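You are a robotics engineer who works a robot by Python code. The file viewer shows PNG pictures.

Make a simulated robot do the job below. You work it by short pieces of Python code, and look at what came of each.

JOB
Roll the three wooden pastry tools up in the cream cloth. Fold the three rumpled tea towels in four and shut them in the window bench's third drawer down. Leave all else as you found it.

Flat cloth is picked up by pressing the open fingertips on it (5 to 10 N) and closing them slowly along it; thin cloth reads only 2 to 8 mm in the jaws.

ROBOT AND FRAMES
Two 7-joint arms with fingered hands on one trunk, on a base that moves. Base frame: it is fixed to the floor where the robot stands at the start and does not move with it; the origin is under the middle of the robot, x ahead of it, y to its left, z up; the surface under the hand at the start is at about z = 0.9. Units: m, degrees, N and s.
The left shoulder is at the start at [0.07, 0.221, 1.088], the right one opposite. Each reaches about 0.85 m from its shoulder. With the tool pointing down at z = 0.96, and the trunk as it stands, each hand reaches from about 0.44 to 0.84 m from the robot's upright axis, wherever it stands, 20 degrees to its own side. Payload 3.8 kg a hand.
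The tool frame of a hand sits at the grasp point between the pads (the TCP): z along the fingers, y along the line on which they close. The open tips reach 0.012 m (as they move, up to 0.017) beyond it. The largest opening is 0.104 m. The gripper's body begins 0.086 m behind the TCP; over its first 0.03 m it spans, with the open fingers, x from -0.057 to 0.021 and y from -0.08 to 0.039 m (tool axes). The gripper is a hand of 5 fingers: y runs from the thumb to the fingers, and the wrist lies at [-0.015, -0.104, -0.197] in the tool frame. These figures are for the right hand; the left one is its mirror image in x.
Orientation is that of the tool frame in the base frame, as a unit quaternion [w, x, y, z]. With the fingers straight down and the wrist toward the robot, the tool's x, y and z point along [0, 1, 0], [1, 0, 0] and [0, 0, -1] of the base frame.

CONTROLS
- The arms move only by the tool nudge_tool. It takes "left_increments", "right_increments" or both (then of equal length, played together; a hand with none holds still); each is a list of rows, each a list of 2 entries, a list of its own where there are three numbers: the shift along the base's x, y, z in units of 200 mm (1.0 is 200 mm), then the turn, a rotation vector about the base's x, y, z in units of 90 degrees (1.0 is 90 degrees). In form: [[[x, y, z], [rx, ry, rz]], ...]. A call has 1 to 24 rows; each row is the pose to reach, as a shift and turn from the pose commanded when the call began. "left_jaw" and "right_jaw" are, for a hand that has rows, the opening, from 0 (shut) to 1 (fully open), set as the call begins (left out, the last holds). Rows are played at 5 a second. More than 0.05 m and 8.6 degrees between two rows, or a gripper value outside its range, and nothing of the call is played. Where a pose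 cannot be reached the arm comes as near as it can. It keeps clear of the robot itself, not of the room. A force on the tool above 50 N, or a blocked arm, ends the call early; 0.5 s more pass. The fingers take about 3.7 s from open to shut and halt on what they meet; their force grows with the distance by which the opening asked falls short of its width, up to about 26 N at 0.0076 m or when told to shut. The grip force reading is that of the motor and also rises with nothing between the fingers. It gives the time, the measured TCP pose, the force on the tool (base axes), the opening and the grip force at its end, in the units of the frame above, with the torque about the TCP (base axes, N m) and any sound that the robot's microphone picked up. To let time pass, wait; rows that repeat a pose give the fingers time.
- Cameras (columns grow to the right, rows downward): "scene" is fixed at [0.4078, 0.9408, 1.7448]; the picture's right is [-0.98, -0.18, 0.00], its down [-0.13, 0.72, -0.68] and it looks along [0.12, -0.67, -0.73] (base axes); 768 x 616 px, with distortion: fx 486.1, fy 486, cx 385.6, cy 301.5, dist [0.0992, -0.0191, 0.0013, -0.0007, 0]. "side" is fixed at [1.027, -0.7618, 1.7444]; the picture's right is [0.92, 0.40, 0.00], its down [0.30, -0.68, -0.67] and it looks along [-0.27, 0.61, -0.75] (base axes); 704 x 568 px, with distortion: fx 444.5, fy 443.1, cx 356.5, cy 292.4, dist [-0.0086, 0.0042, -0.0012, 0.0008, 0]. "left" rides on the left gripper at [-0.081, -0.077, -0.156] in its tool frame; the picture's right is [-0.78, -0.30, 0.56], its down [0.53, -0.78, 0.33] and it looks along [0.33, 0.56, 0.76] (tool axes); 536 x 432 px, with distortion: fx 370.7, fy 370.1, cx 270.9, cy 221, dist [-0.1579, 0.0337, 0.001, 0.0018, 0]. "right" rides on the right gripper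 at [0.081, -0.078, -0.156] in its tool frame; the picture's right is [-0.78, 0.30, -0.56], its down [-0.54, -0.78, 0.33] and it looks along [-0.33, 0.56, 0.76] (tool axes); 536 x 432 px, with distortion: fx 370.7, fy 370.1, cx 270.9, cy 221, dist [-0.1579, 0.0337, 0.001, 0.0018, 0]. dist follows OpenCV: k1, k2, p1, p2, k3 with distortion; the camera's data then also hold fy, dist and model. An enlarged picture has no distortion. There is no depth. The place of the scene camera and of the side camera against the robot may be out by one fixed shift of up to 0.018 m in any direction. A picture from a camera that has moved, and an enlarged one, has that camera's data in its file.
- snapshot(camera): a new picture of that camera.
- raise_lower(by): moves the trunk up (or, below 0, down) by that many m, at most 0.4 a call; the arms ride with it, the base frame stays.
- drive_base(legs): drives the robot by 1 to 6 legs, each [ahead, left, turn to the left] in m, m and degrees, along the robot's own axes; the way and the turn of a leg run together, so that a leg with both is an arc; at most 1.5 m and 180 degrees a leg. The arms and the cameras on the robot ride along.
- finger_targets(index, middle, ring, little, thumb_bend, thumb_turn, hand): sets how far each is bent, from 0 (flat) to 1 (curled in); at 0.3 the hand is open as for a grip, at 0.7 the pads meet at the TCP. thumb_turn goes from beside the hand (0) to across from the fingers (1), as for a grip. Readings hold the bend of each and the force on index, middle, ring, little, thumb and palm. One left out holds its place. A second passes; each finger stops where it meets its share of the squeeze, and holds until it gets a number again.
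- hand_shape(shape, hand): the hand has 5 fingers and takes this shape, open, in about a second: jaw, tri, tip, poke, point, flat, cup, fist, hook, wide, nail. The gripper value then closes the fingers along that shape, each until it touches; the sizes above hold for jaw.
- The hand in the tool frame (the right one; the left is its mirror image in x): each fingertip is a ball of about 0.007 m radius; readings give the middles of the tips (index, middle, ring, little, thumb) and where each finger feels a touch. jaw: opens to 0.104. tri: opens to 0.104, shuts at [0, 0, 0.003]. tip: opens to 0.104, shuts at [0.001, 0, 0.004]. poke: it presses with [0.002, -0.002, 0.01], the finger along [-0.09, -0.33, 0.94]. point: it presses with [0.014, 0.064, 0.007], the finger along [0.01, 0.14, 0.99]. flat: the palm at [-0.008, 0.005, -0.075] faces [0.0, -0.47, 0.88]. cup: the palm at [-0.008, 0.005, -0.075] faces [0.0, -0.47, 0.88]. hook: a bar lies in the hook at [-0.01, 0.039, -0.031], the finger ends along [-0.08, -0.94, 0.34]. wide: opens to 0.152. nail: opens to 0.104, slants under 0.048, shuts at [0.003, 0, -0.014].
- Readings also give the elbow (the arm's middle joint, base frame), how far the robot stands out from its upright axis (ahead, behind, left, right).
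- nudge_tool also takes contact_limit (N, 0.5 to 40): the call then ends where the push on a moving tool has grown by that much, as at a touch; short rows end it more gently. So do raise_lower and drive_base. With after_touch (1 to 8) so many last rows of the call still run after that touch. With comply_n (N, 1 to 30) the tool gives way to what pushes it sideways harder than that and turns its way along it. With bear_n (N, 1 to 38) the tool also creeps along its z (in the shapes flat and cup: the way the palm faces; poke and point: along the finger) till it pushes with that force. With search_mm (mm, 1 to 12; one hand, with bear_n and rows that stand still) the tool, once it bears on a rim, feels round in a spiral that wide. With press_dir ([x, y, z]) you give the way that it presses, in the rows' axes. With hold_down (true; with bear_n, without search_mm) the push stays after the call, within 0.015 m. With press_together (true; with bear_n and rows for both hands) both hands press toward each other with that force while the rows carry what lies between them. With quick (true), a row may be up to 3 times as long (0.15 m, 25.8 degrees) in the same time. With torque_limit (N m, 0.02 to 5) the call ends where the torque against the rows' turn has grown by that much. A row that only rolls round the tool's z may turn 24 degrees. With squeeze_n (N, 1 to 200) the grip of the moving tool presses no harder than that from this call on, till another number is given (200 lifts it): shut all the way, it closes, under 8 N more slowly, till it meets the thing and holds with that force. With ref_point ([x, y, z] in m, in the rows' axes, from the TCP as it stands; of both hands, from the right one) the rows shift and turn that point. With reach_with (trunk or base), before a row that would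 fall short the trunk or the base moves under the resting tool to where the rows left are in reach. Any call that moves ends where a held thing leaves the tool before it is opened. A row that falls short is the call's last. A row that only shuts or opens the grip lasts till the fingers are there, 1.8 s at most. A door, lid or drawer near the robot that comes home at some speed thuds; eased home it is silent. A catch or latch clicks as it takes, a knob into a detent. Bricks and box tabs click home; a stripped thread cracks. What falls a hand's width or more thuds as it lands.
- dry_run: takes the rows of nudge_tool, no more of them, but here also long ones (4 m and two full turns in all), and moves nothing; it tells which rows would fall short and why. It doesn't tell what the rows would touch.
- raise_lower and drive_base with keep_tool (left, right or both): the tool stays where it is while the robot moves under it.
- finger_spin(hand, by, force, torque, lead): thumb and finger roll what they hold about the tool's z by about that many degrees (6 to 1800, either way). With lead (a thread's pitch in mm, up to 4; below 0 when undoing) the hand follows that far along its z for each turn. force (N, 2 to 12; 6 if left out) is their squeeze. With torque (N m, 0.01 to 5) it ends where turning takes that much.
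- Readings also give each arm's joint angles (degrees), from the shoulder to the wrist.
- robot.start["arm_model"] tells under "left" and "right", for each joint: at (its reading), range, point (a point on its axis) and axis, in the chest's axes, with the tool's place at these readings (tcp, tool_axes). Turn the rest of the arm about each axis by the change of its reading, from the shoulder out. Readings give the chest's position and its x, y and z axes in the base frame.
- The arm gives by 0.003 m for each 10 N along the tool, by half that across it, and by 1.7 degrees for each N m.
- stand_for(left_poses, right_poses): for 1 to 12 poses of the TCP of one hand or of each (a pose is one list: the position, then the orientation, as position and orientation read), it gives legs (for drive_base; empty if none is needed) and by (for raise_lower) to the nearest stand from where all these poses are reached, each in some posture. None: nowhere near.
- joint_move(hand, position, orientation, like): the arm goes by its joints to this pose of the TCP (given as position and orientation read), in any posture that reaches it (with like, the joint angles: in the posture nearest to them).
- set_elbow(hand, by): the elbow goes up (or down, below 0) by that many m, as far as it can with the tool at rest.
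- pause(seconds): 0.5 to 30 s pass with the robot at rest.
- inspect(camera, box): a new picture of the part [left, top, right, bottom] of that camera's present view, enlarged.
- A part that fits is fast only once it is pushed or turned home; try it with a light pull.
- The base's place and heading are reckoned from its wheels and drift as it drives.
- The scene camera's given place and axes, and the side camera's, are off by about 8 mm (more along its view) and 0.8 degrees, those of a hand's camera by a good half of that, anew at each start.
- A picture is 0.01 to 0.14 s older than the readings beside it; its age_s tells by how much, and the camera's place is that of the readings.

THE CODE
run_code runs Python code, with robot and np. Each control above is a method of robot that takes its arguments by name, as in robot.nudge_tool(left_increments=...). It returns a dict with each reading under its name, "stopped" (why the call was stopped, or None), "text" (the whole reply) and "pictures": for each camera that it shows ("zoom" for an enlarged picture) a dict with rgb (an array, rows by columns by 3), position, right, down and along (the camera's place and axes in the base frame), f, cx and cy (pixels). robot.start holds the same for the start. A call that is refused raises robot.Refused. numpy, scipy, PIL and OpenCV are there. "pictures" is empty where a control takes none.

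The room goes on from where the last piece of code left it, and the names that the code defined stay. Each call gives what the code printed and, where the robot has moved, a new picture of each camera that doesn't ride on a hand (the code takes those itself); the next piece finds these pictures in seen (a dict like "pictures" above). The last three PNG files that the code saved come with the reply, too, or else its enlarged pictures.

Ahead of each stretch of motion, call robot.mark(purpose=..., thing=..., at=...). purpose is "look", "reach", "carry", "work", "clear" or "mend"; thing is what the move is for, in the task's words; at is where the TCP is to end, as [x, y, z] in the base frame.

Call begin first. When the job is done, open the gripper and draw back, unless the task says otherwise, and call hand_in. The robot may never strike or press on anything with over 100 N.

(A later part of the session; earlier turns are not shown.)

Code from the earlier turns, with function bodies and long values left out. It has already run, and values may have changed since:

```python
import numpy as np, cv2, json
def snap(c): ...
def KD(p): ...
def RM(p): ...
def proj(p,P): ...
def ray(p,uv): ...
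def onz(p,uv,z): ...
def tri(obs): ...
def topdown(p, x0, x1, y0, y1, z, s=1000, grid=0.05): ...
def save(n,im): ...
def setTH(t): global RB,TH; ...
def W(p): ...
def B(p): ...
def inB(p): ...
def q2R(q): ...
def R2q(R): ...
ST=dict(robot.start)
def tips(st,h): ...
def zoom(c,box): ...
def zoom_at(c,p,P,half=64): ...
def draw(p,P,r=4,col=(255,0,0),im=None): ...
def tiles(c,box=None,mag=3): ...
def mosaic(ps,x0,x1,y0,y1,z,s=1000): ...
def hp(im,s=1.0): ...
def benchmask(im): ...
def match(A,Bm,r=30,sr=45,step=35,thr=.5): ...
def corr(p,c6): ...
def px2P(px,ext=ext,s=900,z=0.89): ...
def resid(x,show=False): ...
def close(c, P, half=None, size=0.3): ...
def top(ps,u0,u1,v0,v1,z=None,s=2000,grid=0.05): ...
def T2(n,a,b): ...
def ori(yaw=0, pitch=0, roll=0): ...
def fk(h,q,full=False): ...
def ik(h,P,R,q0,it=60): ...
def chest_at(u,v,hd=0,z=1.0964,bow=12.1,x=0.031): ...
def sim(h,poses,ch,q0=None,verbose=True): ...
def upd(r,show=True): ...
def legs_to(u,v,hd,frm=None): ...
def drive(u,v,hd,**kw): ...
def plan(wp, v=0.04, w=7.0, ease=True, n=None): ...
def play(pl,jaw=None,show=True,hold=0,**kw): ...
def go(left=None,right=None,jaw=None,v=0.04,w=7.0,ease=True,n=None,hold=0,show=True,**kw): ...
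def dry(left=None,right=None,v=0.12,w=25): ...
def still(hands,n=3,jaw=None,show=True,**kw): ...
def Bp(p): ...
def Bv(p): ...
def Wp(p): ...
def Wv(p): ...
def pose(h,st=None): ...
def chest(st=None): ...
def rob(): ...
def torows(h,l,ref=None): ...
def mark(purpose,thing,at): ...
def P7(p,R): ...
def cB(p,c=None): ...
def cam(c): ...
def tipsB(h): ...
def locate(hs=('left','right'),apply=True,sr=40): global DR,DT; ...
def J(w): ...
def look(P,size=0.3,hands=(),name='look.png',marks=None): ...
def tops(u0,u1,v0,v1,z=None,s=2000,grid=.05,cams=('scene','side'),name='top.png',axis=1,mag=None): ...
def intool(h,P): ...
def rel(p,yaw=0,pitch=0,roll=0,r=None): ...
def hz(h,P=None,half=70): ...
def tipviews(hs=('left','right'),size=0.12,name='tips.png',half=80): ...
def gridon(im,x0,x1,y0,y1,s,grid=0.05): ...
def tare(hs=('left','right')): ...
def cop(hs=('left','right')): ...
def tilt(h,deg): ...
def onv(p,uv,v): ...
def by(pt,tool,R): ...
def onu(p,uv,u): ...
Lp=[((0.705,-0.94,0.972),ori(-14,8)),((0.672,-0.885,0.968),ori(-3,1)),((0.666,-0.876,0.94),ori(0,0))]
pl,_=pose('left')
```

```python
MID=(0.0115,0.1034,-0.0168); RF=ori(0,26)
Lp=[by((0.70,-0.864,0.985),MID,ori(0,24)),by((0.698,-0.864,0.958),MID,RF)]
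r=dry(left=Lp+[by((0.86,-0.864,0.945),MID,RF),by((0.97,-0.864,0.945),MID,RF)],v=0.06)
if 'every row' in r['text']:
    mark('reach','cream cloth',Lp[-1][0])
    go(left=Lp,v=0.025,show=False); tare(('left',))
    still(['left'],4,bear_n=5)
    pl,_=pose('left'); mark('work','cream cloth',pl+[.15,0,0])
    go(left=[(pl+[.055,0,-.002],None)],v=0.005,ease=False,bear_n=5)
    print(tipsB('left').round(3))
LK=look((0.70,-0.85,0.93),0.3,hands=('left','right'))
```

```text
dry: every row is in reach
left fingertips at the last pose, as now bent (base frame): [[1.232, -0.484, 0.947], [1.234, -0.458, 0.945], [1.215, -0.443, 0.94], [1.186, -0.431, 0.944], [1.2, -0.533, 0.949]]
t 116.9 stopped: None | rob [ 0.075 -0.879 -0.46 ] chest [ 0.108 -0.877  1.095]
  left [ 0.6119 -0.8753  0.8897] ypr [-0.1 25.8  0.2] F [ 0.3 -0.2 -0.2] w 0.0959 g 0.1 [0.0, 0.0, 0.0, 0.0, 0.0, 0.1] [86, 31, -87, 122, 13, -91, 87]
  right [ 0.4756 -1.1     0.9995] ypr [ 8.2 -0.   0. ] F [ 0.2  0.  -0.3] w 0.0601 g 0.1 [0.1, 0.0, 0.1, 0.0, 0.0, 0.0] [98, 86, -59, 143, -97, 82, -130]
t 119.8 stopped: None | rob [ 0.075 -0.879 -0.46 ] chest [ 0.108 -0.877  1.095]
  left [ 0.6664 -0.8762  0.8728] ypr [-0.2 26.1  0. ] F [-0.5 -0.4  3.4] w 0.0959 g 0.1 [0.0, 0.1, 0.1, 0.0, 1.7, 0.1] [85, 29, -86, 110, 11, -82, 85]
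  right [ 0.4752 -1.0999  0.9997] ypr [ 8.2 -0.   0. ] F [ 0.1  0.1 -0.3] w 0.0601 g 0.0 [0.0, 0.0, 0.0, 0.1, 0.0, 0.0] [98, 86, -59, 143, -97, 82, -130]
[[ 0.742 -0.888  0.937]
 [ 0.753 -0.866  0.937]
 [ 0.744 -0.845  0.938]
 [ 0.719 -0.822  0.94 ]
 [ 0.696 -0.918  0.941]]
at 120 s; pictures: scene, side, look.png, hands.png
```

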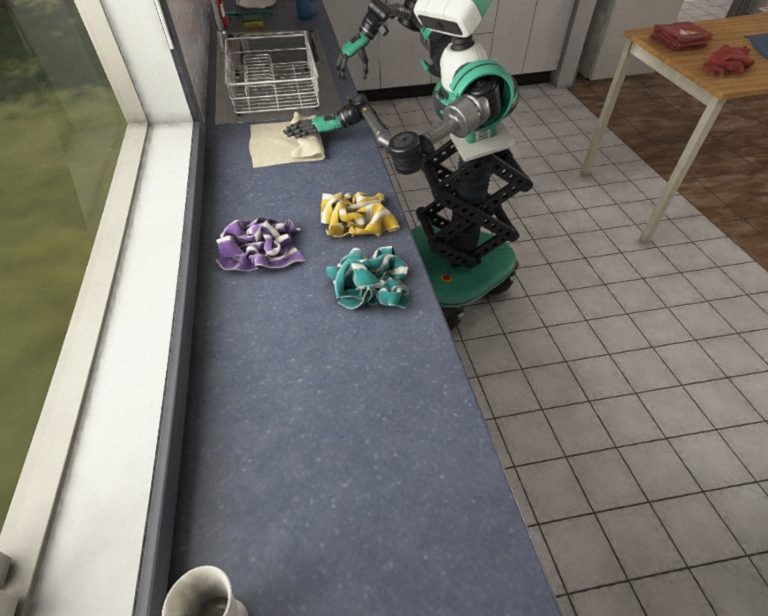

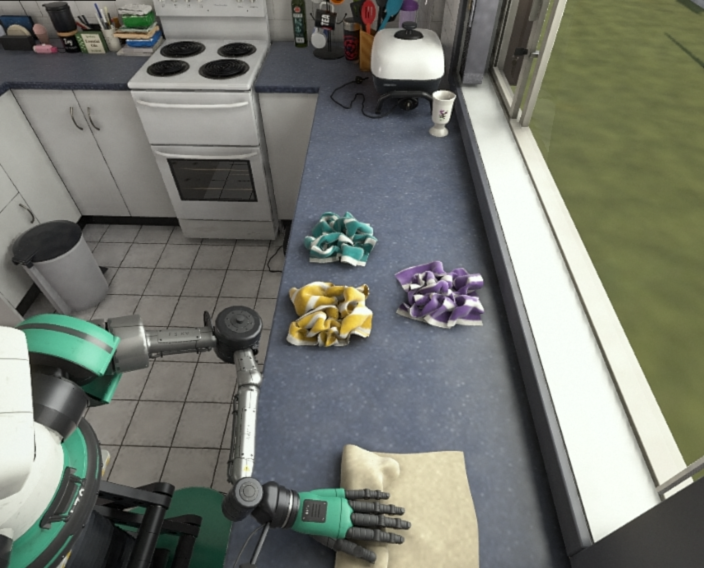

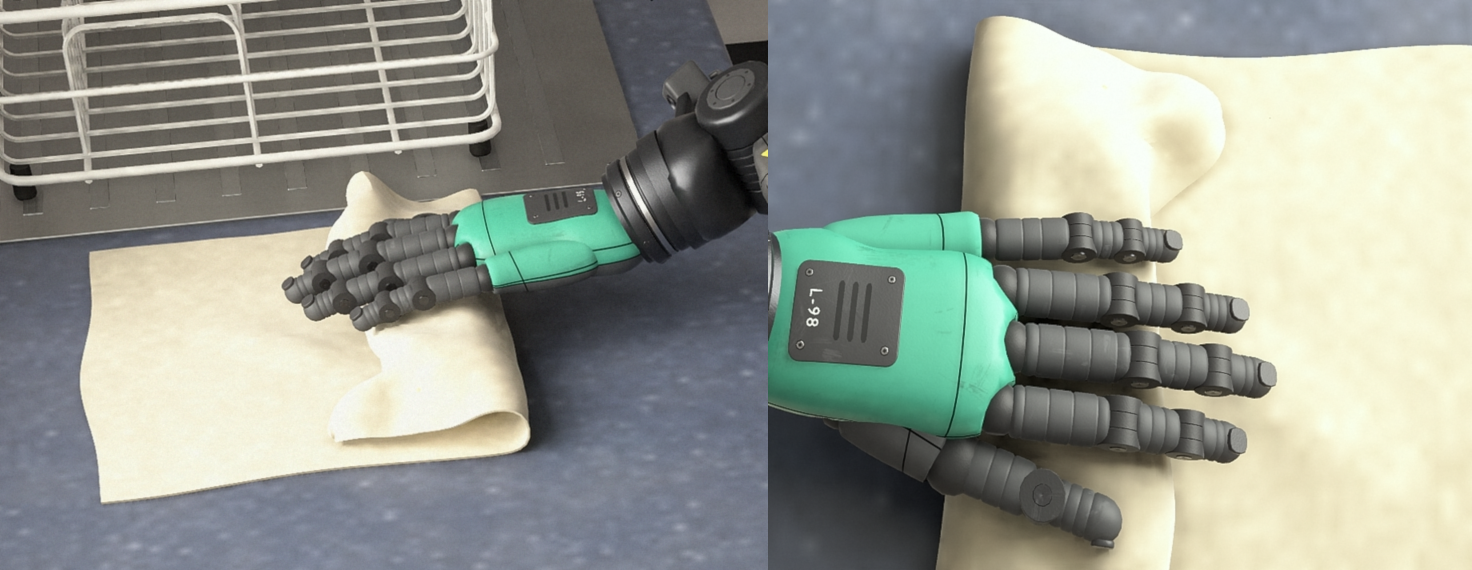

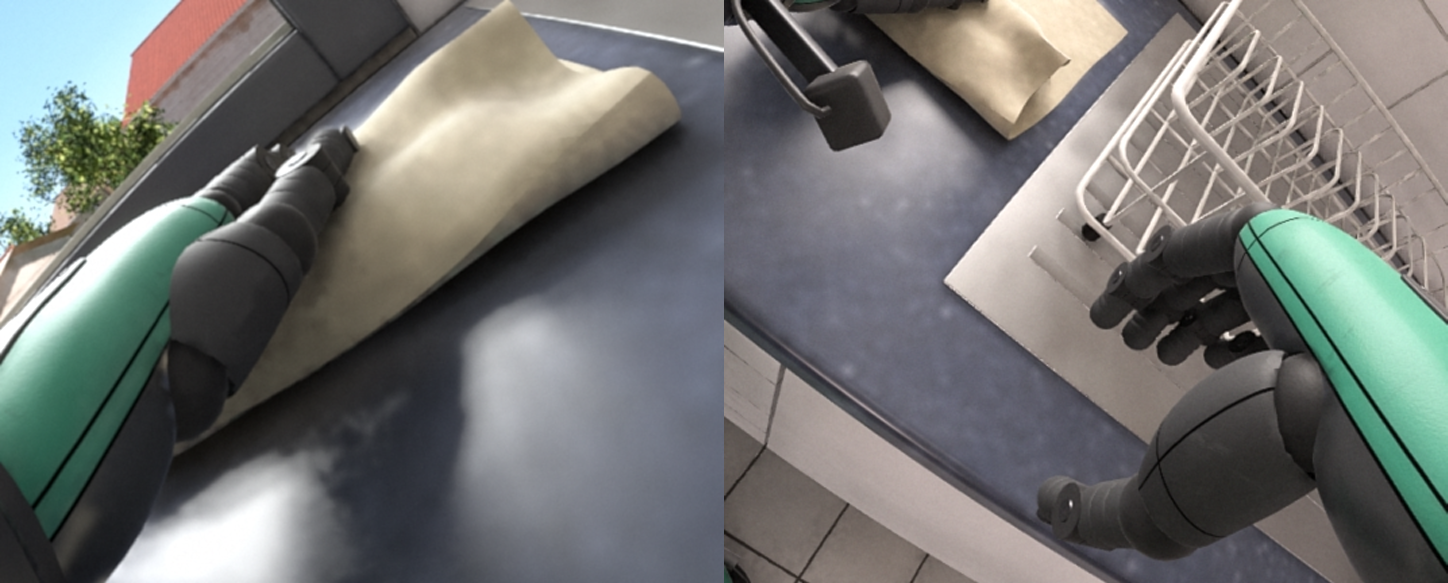

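```python
pl,_=pose('left')
go(left=[(pl+[.07,0,-.004],None)],v=0.005,ease=False,bear_n=6)
print(tipsB('left').round(3)); cop(('left',))
LK=look((0.72,-0.85,0.93),0.3,hands=('left','right'))
```

```text
t 123.3 stopped: None | rob [ 0.075 -0.879 -0.46 ] chest [ 0.108 -0.877  1.095]
  left [ 0.7368 -0.8753  0.876 ] ypr [ 0.1 26.  -0.6] F [-0.1  0.9  6.3] w 0.0959 g 0.0 [0.0, 0.0, 0.0, 0.0, 0.0, 0.1] [85, 24, -83, 95, 14, -72, 80]
  right [ 0.4749 -1.0995  1.    ] ypr [ 8.2  0.1 -0.1] F [ 0.2  0.  -0.4] w 0.0601 g 0.0 [0.0, 0.0, 0.0, 0.0, 0.0, 0.1] [98, 86, -59, 143, -97, 82, -130]
[[ 0.813 -0.886  0.94 ]
 [ 0.823 -0.864  0.94 ]
 [ 0.814 -0.843  0.941]
 [ 0.789 -0.819  0.941]
 [ 0.766 -0.916  0.942]]
left F tool [ 1.1  2.3 -5.8] centre of pressure x -0.0510 y 0.0066 tips [[-0.0116, 0.0965, -0.0245], [0.0106, 0.1057, -0.0194], [-0.0414, 0.0552, -0.046]]
at 124 s; pictures: scene, side, look.png, hands.png
```

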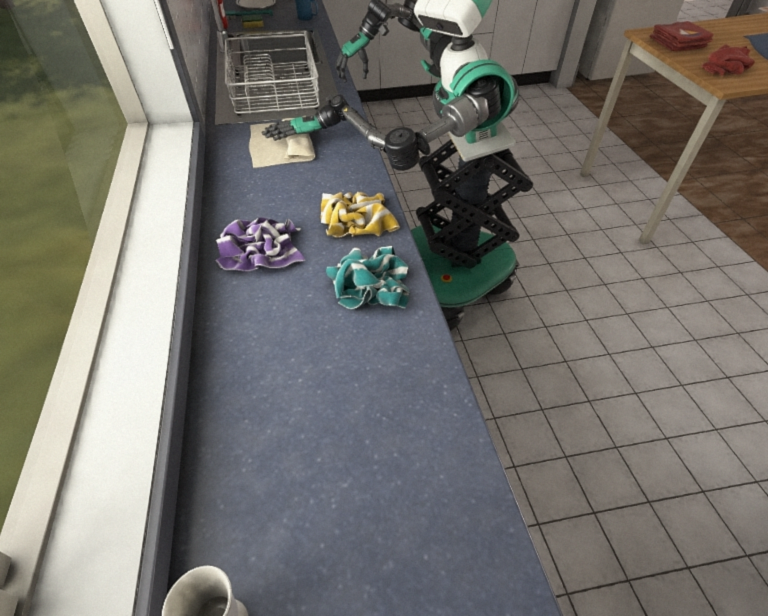

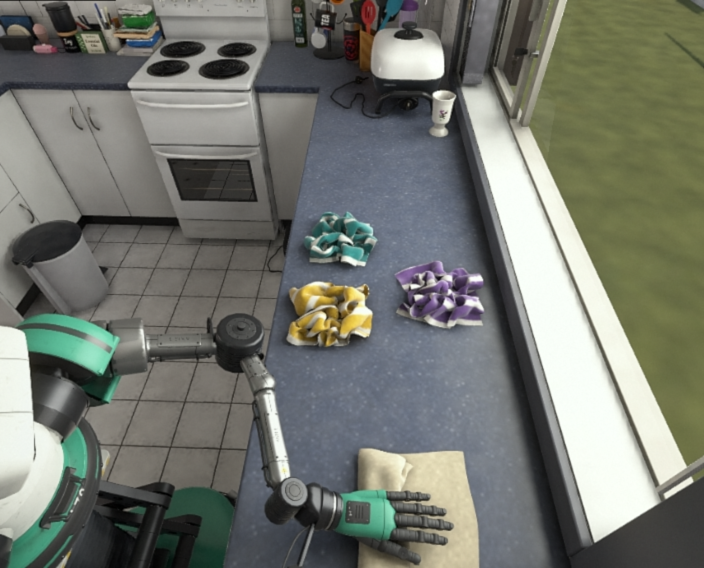

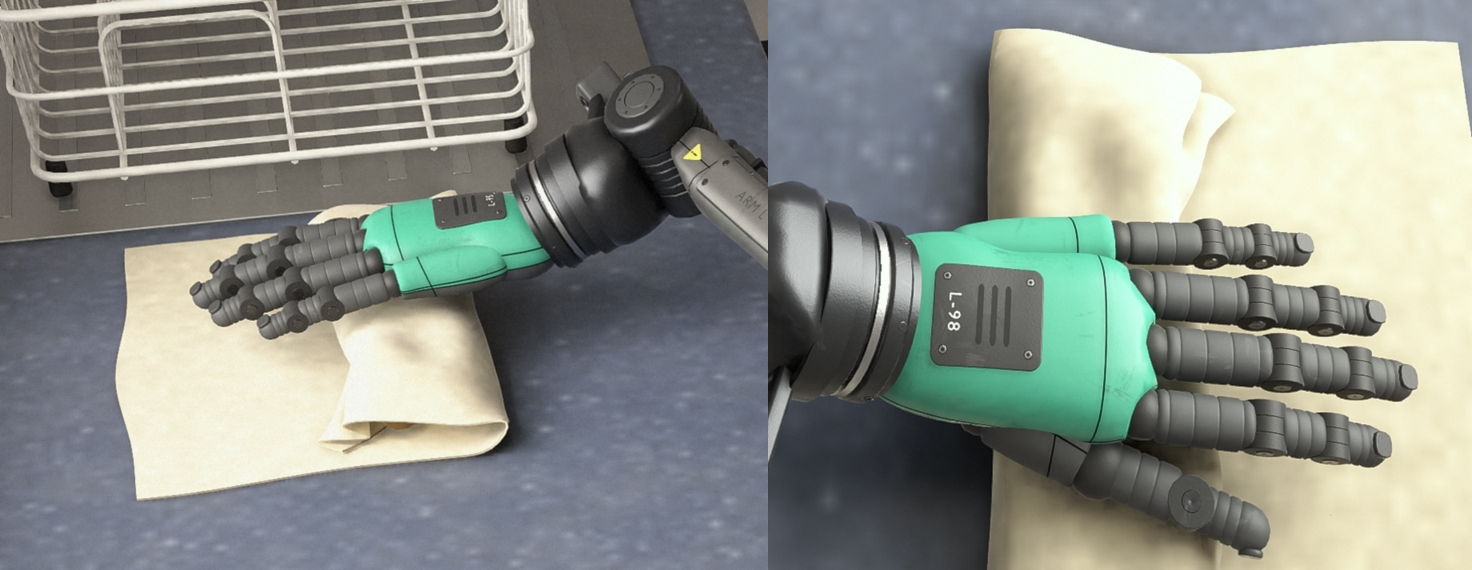

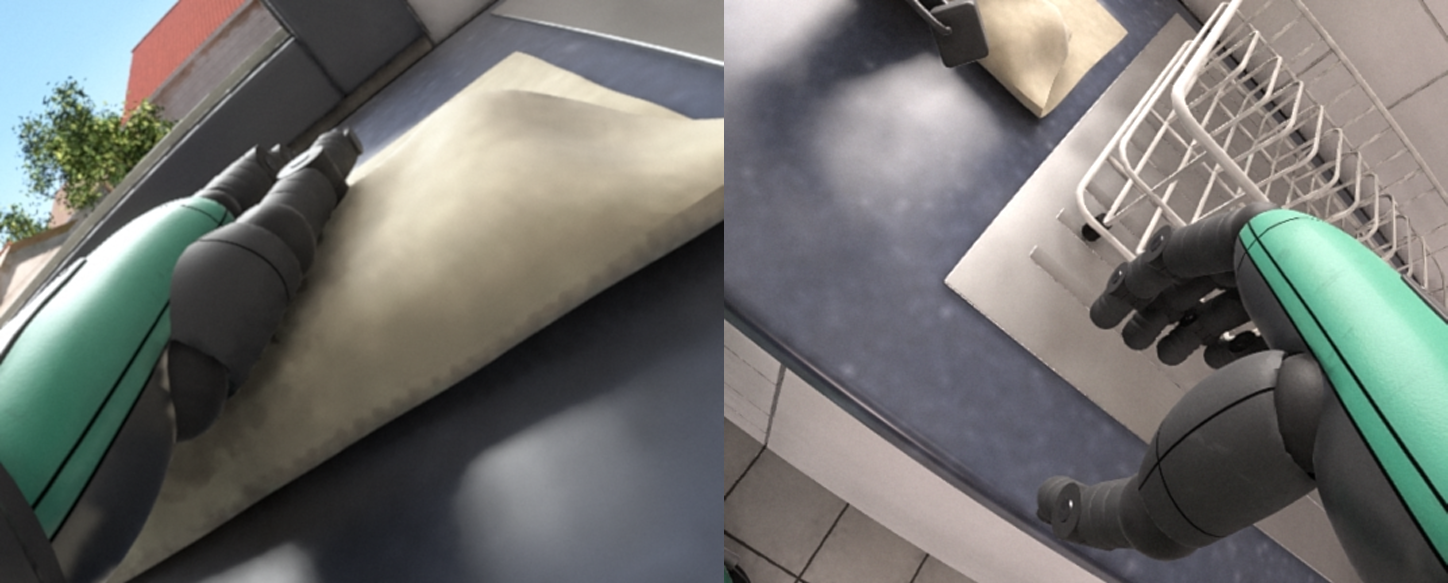

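```python
pl,_=pose('left')
Lp=[(pl+[-.003,0,.018],None),by((0.765,-0.862,0.968),MID,RF),by((0.752,-0.862,0.955),MID,RF)]
mark('reach','cream cloth',Lp[-1][0])
go(left=Lp,v=0.02,show=False)
LK=look((0.74,-0.85,0.93),0.25,name='before.png')
go(left=[by((0.752,-0.862,0.935),MID,RF)],v=0.004,ease=False,contact_limit=3)
pl,_=pose('left'); mark('work','cream cloth',pl+[.15,0,0])
go(left=[(pl+[.08,0,-.005],None)],v=0.005,ease=False,bear_n=6)
print(tipsB('left').round(3)); cop(('left',))
LK=look((0.77,-0.85,0.93),0.3,hands=('left','right'))
```

```text
t 127.0 stopped: None | rob [ 0.075 -0.879 -0.46 ] chest [ 0.108 -0.877  1.095]
  left [ 0.6668 -0.8737  0.8755] ypr [ 0.1 26.2  0.1] F [ 0.6 -0.1  1.8] w 0.0959 g 0.1 [0.0, 0.0, 0.1, 0.0, 0.0, 0.0] [83, 29, -84, 110, 11, -83, 84]
  right [ 0.4753 -1.0997  0.9997] ypr [ 8.2 -0.   0. ] F [ 0.1 -0.3  0.1] w 0.0601 g 0.0 [0.1, 0.0, 0.0, 0.0, 0.1, 0.0] [97, 86, -59, 143, -97, 82, -130]
t 130.9 stopped: None | rob [ 0.075 -0.879 -0.46 ] chest [ 0.107 -0.877  1.095]
  left [ 0.7453 -0.8749  0.8708] ypr [-0.2 26.6 -0.3] F [-2.2 -0.5  7. ] w 0.0959 g 0.0 [0.1, 0.0, 0.0, 0.1, 0.8, 0.0] [84, 24, -82, 93, 12, -70, 79]
  right [ 0.4746 -1.1001  0.9999] ypr [ 8.2 -0.   0. ] F [-0.  -0.3  0.2] w 0.0601 g 0.1 [0.0, 0.0, 0.0, 0.1, 0.1, 0.0] [97, 86, -59, 143, -97, 82, -130]
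[[ 0.82  -0.885  0.936]
 [ 0.831 -0.864  0.935]
 [ 0.822 -0.843  0.936]
 [ 0.796 -0.82   0.937]
 [ 0.775 -0.918  0.94 ]]
left F tool [-0.4  0.9 -7.3] centre of pressure x -0.0347 y 0.0507 tips [[-0.0105, 0.096, -0.025], [0.0106, 0.1057, -0.0194], [-0.0428, 0.0577, -0.048]]
at 132 s; pictures: scene, side, before.png, look.png, hands.png
```

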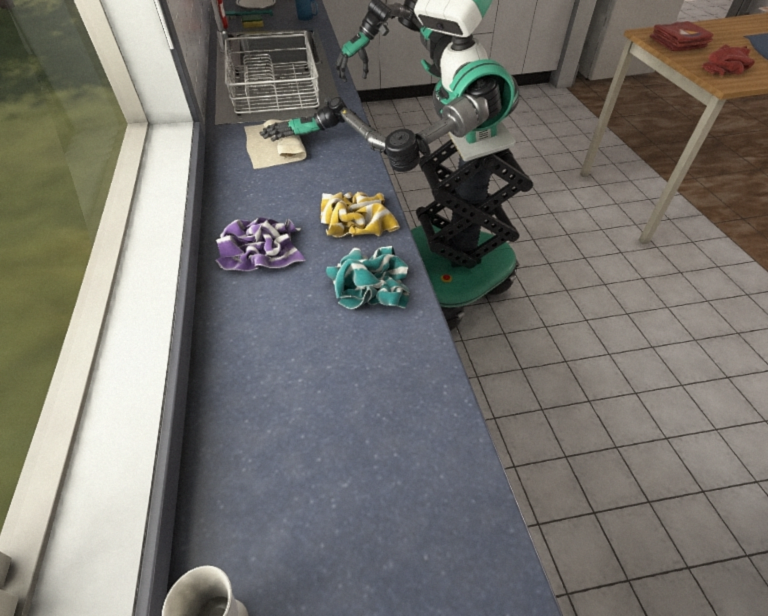

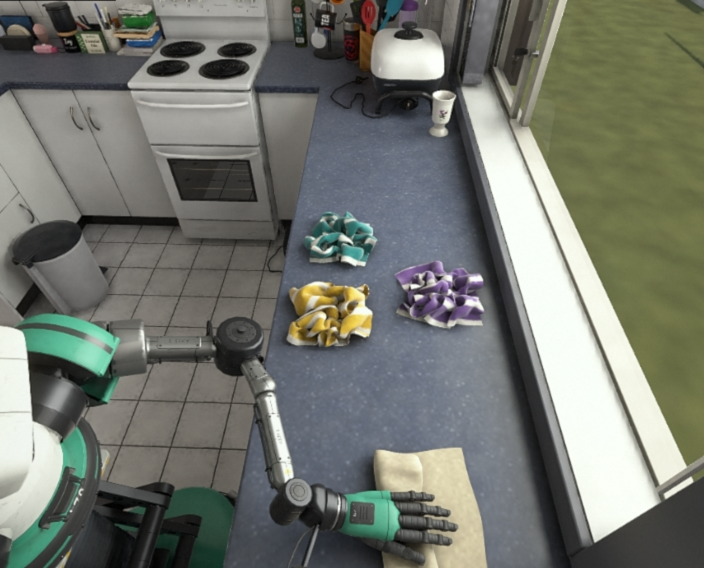

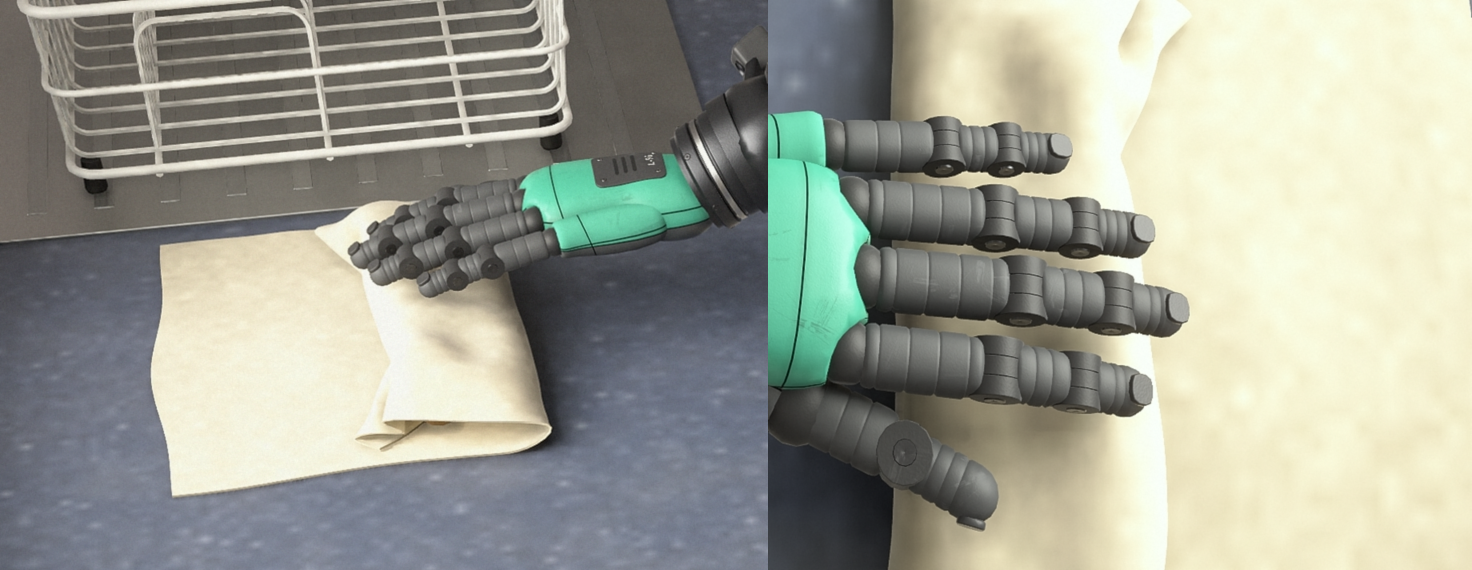

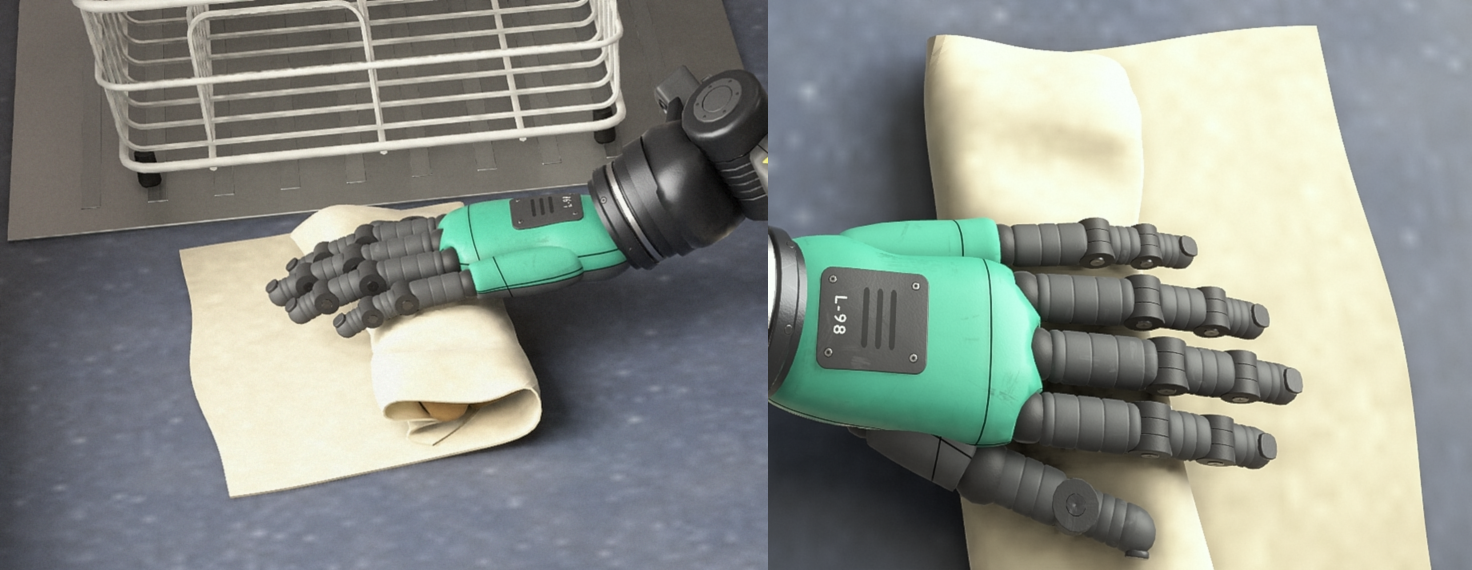

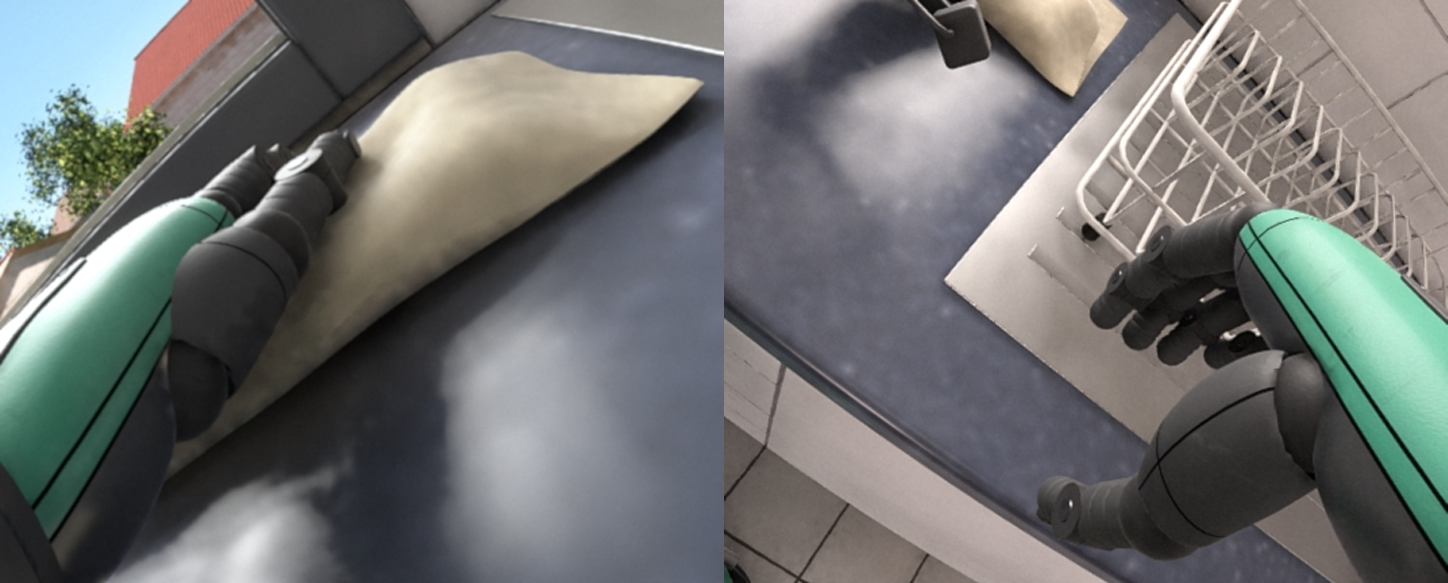

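```python
pl,_=pose('left'); RG=ori(5,9)
Lp=[(pl+[-.003,0,.02],ori(1,23)),by((0.80,-0.86,0.975),MID,RG)]
mark('reach','cream cloth',Lp[-1][0])
go(left=Lp,v=0.02,show=False)
o=tops(0.64,0.94,-1.04,-0.68,z=0.915,s=1400,grid=.02,cams=('side','left','scene'))
LK=look((0.77,-0.85,0.93),0.2,hands=('left',))
```

```text
at 134 s; pictures: scene, side, top.png, look.png, hands.png
```

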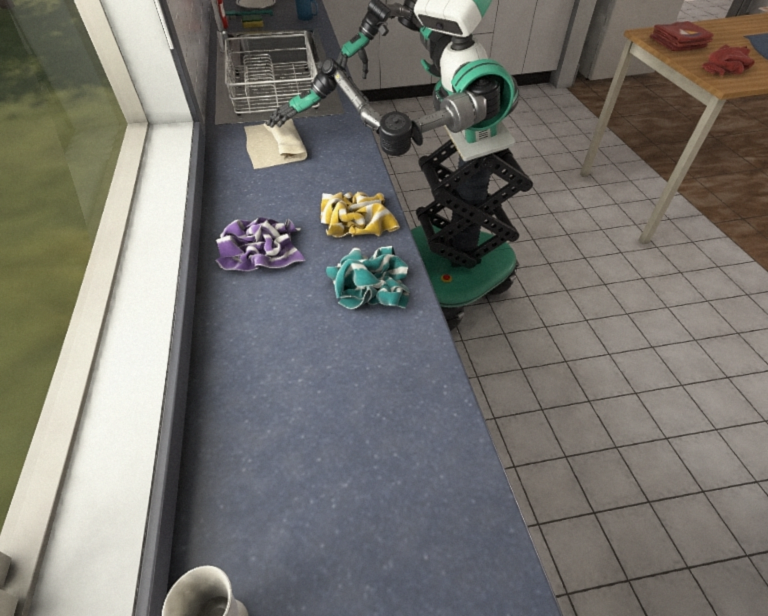

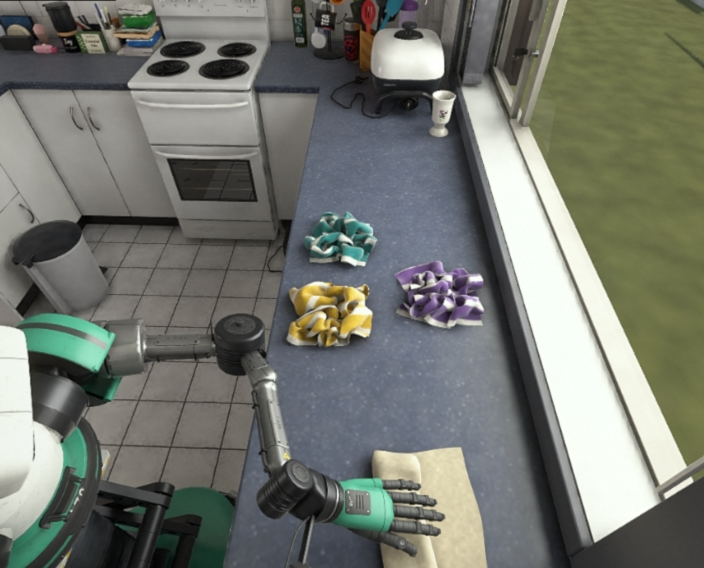

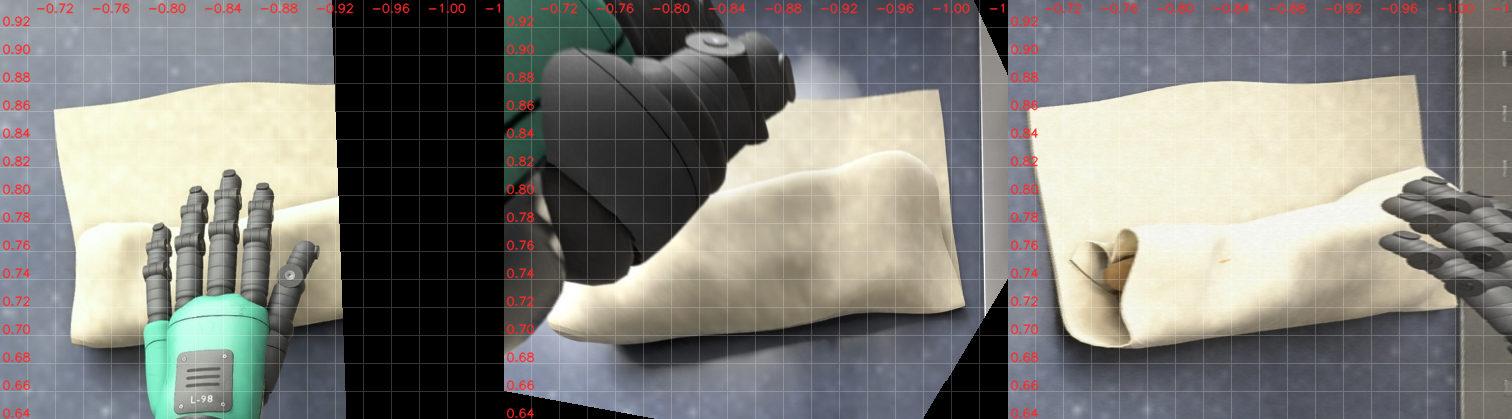

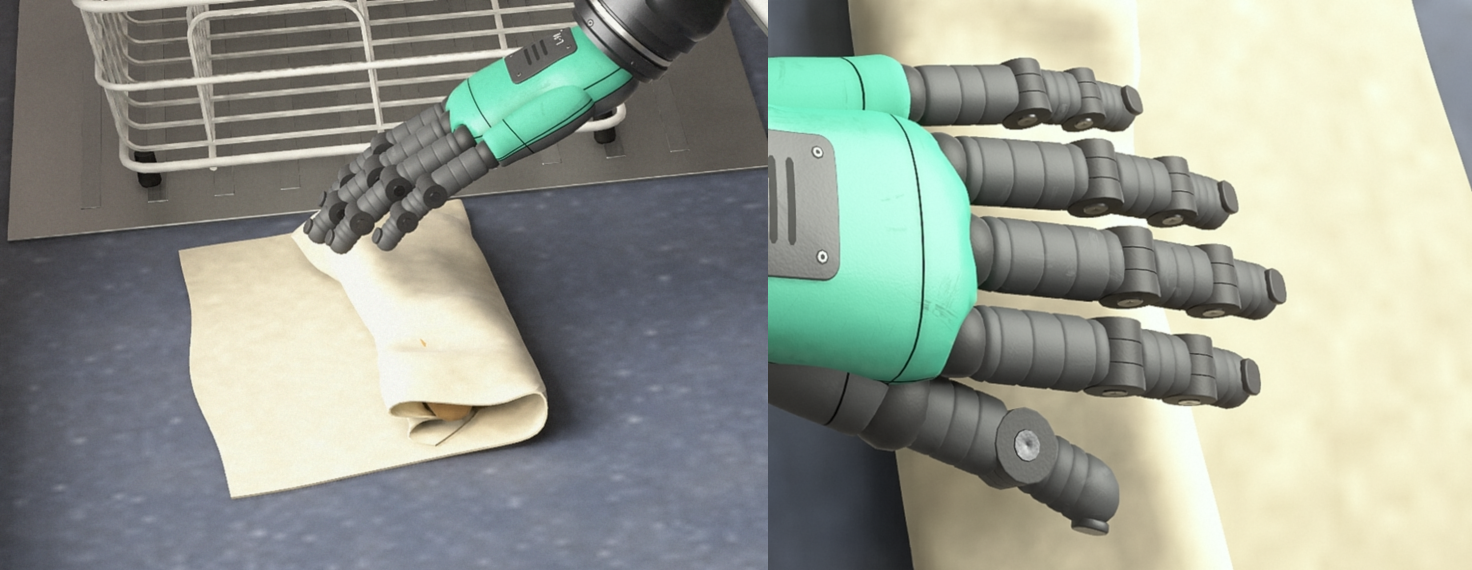

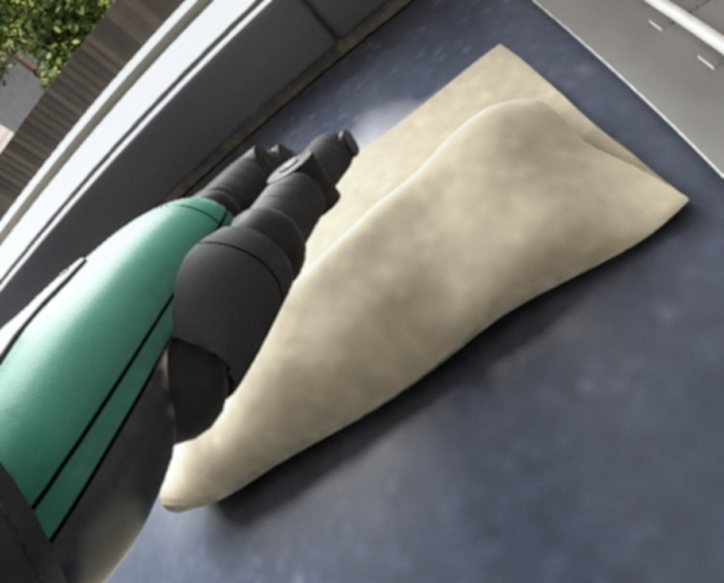

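```python
RG=ori(6,9); dirr=np.array([np.cos(np.radians(6)),np.sin(np.radians(6)),0])
go(left=[by((0.786,-0.862,0.957),MID,RG)],v=0.02,show=False); tare(('left',))
go(left=[by((0.786,-0.862,0.928),MID,RG)],v=0.004,ease=False,contact_limit=3)
print(tipsB('left').round(3))
pl,_=pose('left'); mark('work','cream cloth',pl+dirr*.09)
go(left=[(pl+dirr*.05+[0,0,-.009],None)],v=0.004,ease=False,bear_n=5)
print(tipsB('left').round(3)); cop(('left',))
LK=look((0.79,-0.85,0.93),0.25,hands=('left',))
```

```text
t 137.4 stopped: stopped in row 8 (left hand): the force on the tool changed by as much as was asked; the commanded pose now lies on the row's line, as far along as the tool got | rob [ 0.075 -0.879 -0.46 ] chest [ 0.107 -0.877  1.096]
  left [ 0.689  -0.8834  0.8996] ypr [6.1 9.7 0.1] F [0.3 0.3 3.6] w 0.0 g 0.1 [0.3, 0.0, 0.0, 0.0, 0.0, 0.1] [87, 20, -75, 94, 31, -89, 74]
  right [ 0.4754 -1.1     0.9996] ypr [ 8.2 -0.   0. ] F [-0.1 -0.2 -0.1] w 0.0601 g 0.2 [0.0, 0.0, 0.0, 0.0, 0.0, 0.0] [97, 86, -59, 143, -98, 82, -130]
[[ 0.782 -0.885  0.941]
 [ 0.788 -0.862  0.937]
 [ 0.778 -0.842  0.94 ]
 [ 0.75  -0.821  0.949]
 [ 0.741 -0.919  0.955]]
t 140.6 stopped: None | rob [ 0.075 -0.879 -0.46 ] chest [ 0.107 -0.877  1.096]
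  left [ 0.7338 -0.8794  0.882 ] ypr [ 5.8 10.  -0.1] F [-1.7 -0.1  6.3] w 0.0 g 0.0 [0.0, 0.0, 0.1, 0.0, 0.9, 0.0] [86, 17, -75, 83, 30, -81, 70]
  right [ 0.4747 -1.1     0.9997] ypr [ 8.2 -0.   0. ] F [-0.1 -0.3  0. ] w 0.0601 g 0.1 [0.0, 0.0, 0.0, 0.0, 0.0, 0.1] [97, 86, -59, 143, -98, 82, -130]
[[ 0.826 -0.882  0.923]
 [ 0.833 -0.859  0.919]
 [ 0.821 -0.838  0.923]
 [ 0.795 -0.818  0.932]
 [ 0.786 -0.916  0.939]]
left F tool [ 0.2 -0.9 -6.2] centre of pressure x -0.0401 y 0.0736 tips [[-0.0116, 0.0976, -0.0249], [0.0106, 0.1057, -0.0194], [-0.0413, 0.0577, -0.0475]]
at 141 s; pictures: scene, side, look.png, hands.png
```

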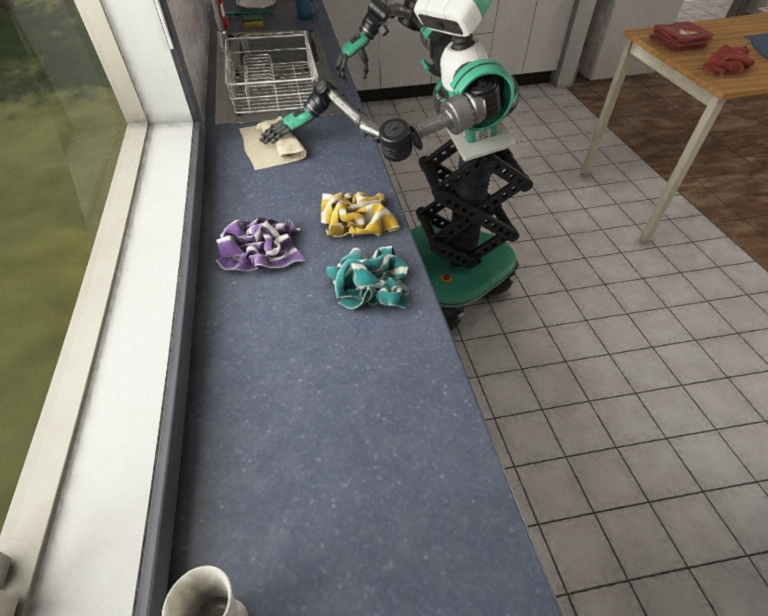

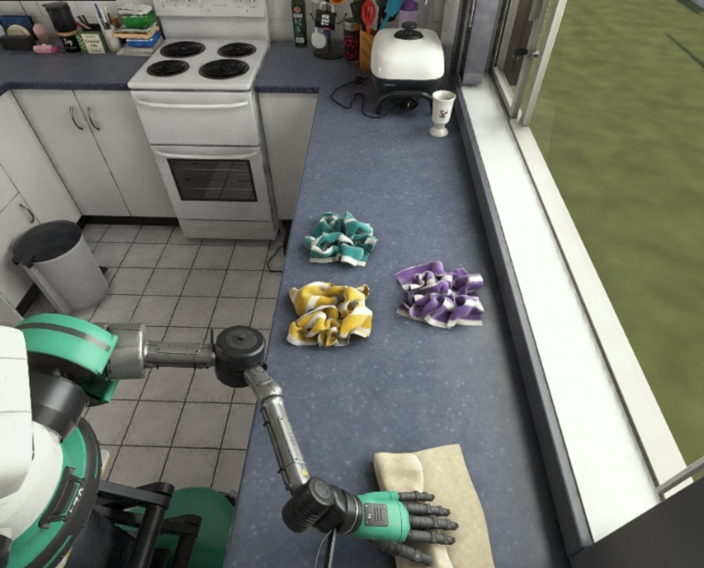

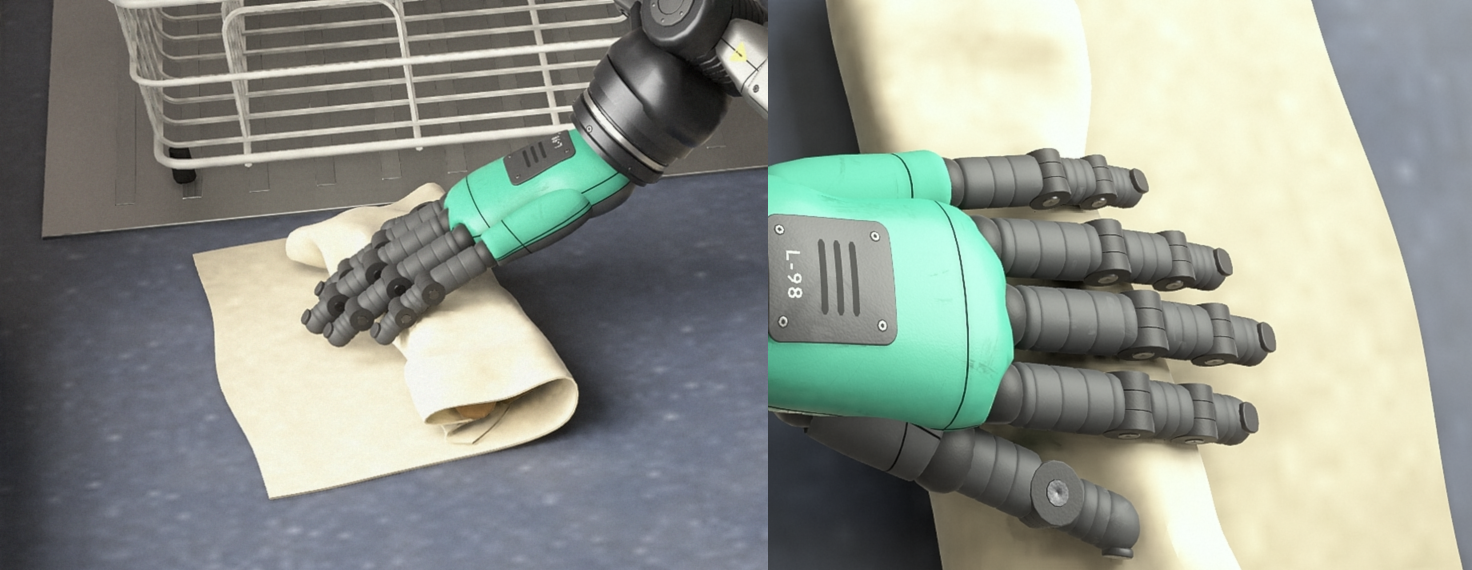

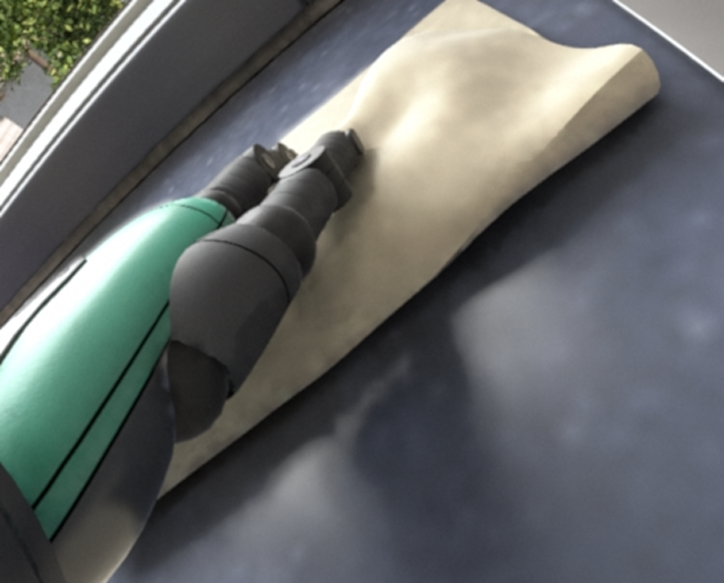

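```python
pl,_=pose('left'); RG=ori(8,12)
Lp=[(pl+[0,0,.025],None),by((0.795,-0.83,0.968),MID,RG)]
mark('mend','cream cloth',Lp[-1][0])
go(left=Lp,v=0.02,show=False)
upd(robot.finger_targets(thumb_bend=0.0,thumb_turn=0.0,index=0.06,middle=0.05,ring=0.06,hand='left'),False)
print(((np.array(ST['left_fingertips'])-[0.008,0.005,-0.075])@np.array([[0,0.88,0.47],[0,-0.47,0.88],[1,0,0]]).T).round(4),ST['left_bend'])
print(tipsB('left').round(3))
o=tops(0.64,0.94,-1.04,-0.68,z=0.915,s=1400,grid=.02,cams=('side','left','scene'))
LK=look((0.77,-0.85,0.93),0.2,hands=('left',))
```

```text
[[ 0.1017  0.0096 -0.0183]
 [ 0.1141  0.0053  0.0027]
 [ 0.1034  0.0091  0.025 ]
 [ 0.0794  0.0005  0.0472]
 [ 0.0479  0.0033 -0.0708]] [0.06, 0.02, 0.06, 0.01, 0.32, 0.0]
[[ 0.787 -0.853  0.962]
 [ 0.797 -0.83   0.962]
 [ 0.783 -0.81   0.962]
 [ 0.759 -0.791  0.977]
 [ 0.745 -0.912  0.983]]
at 144 s; pictures: scene, side, top.png, look.png, hands.png
```

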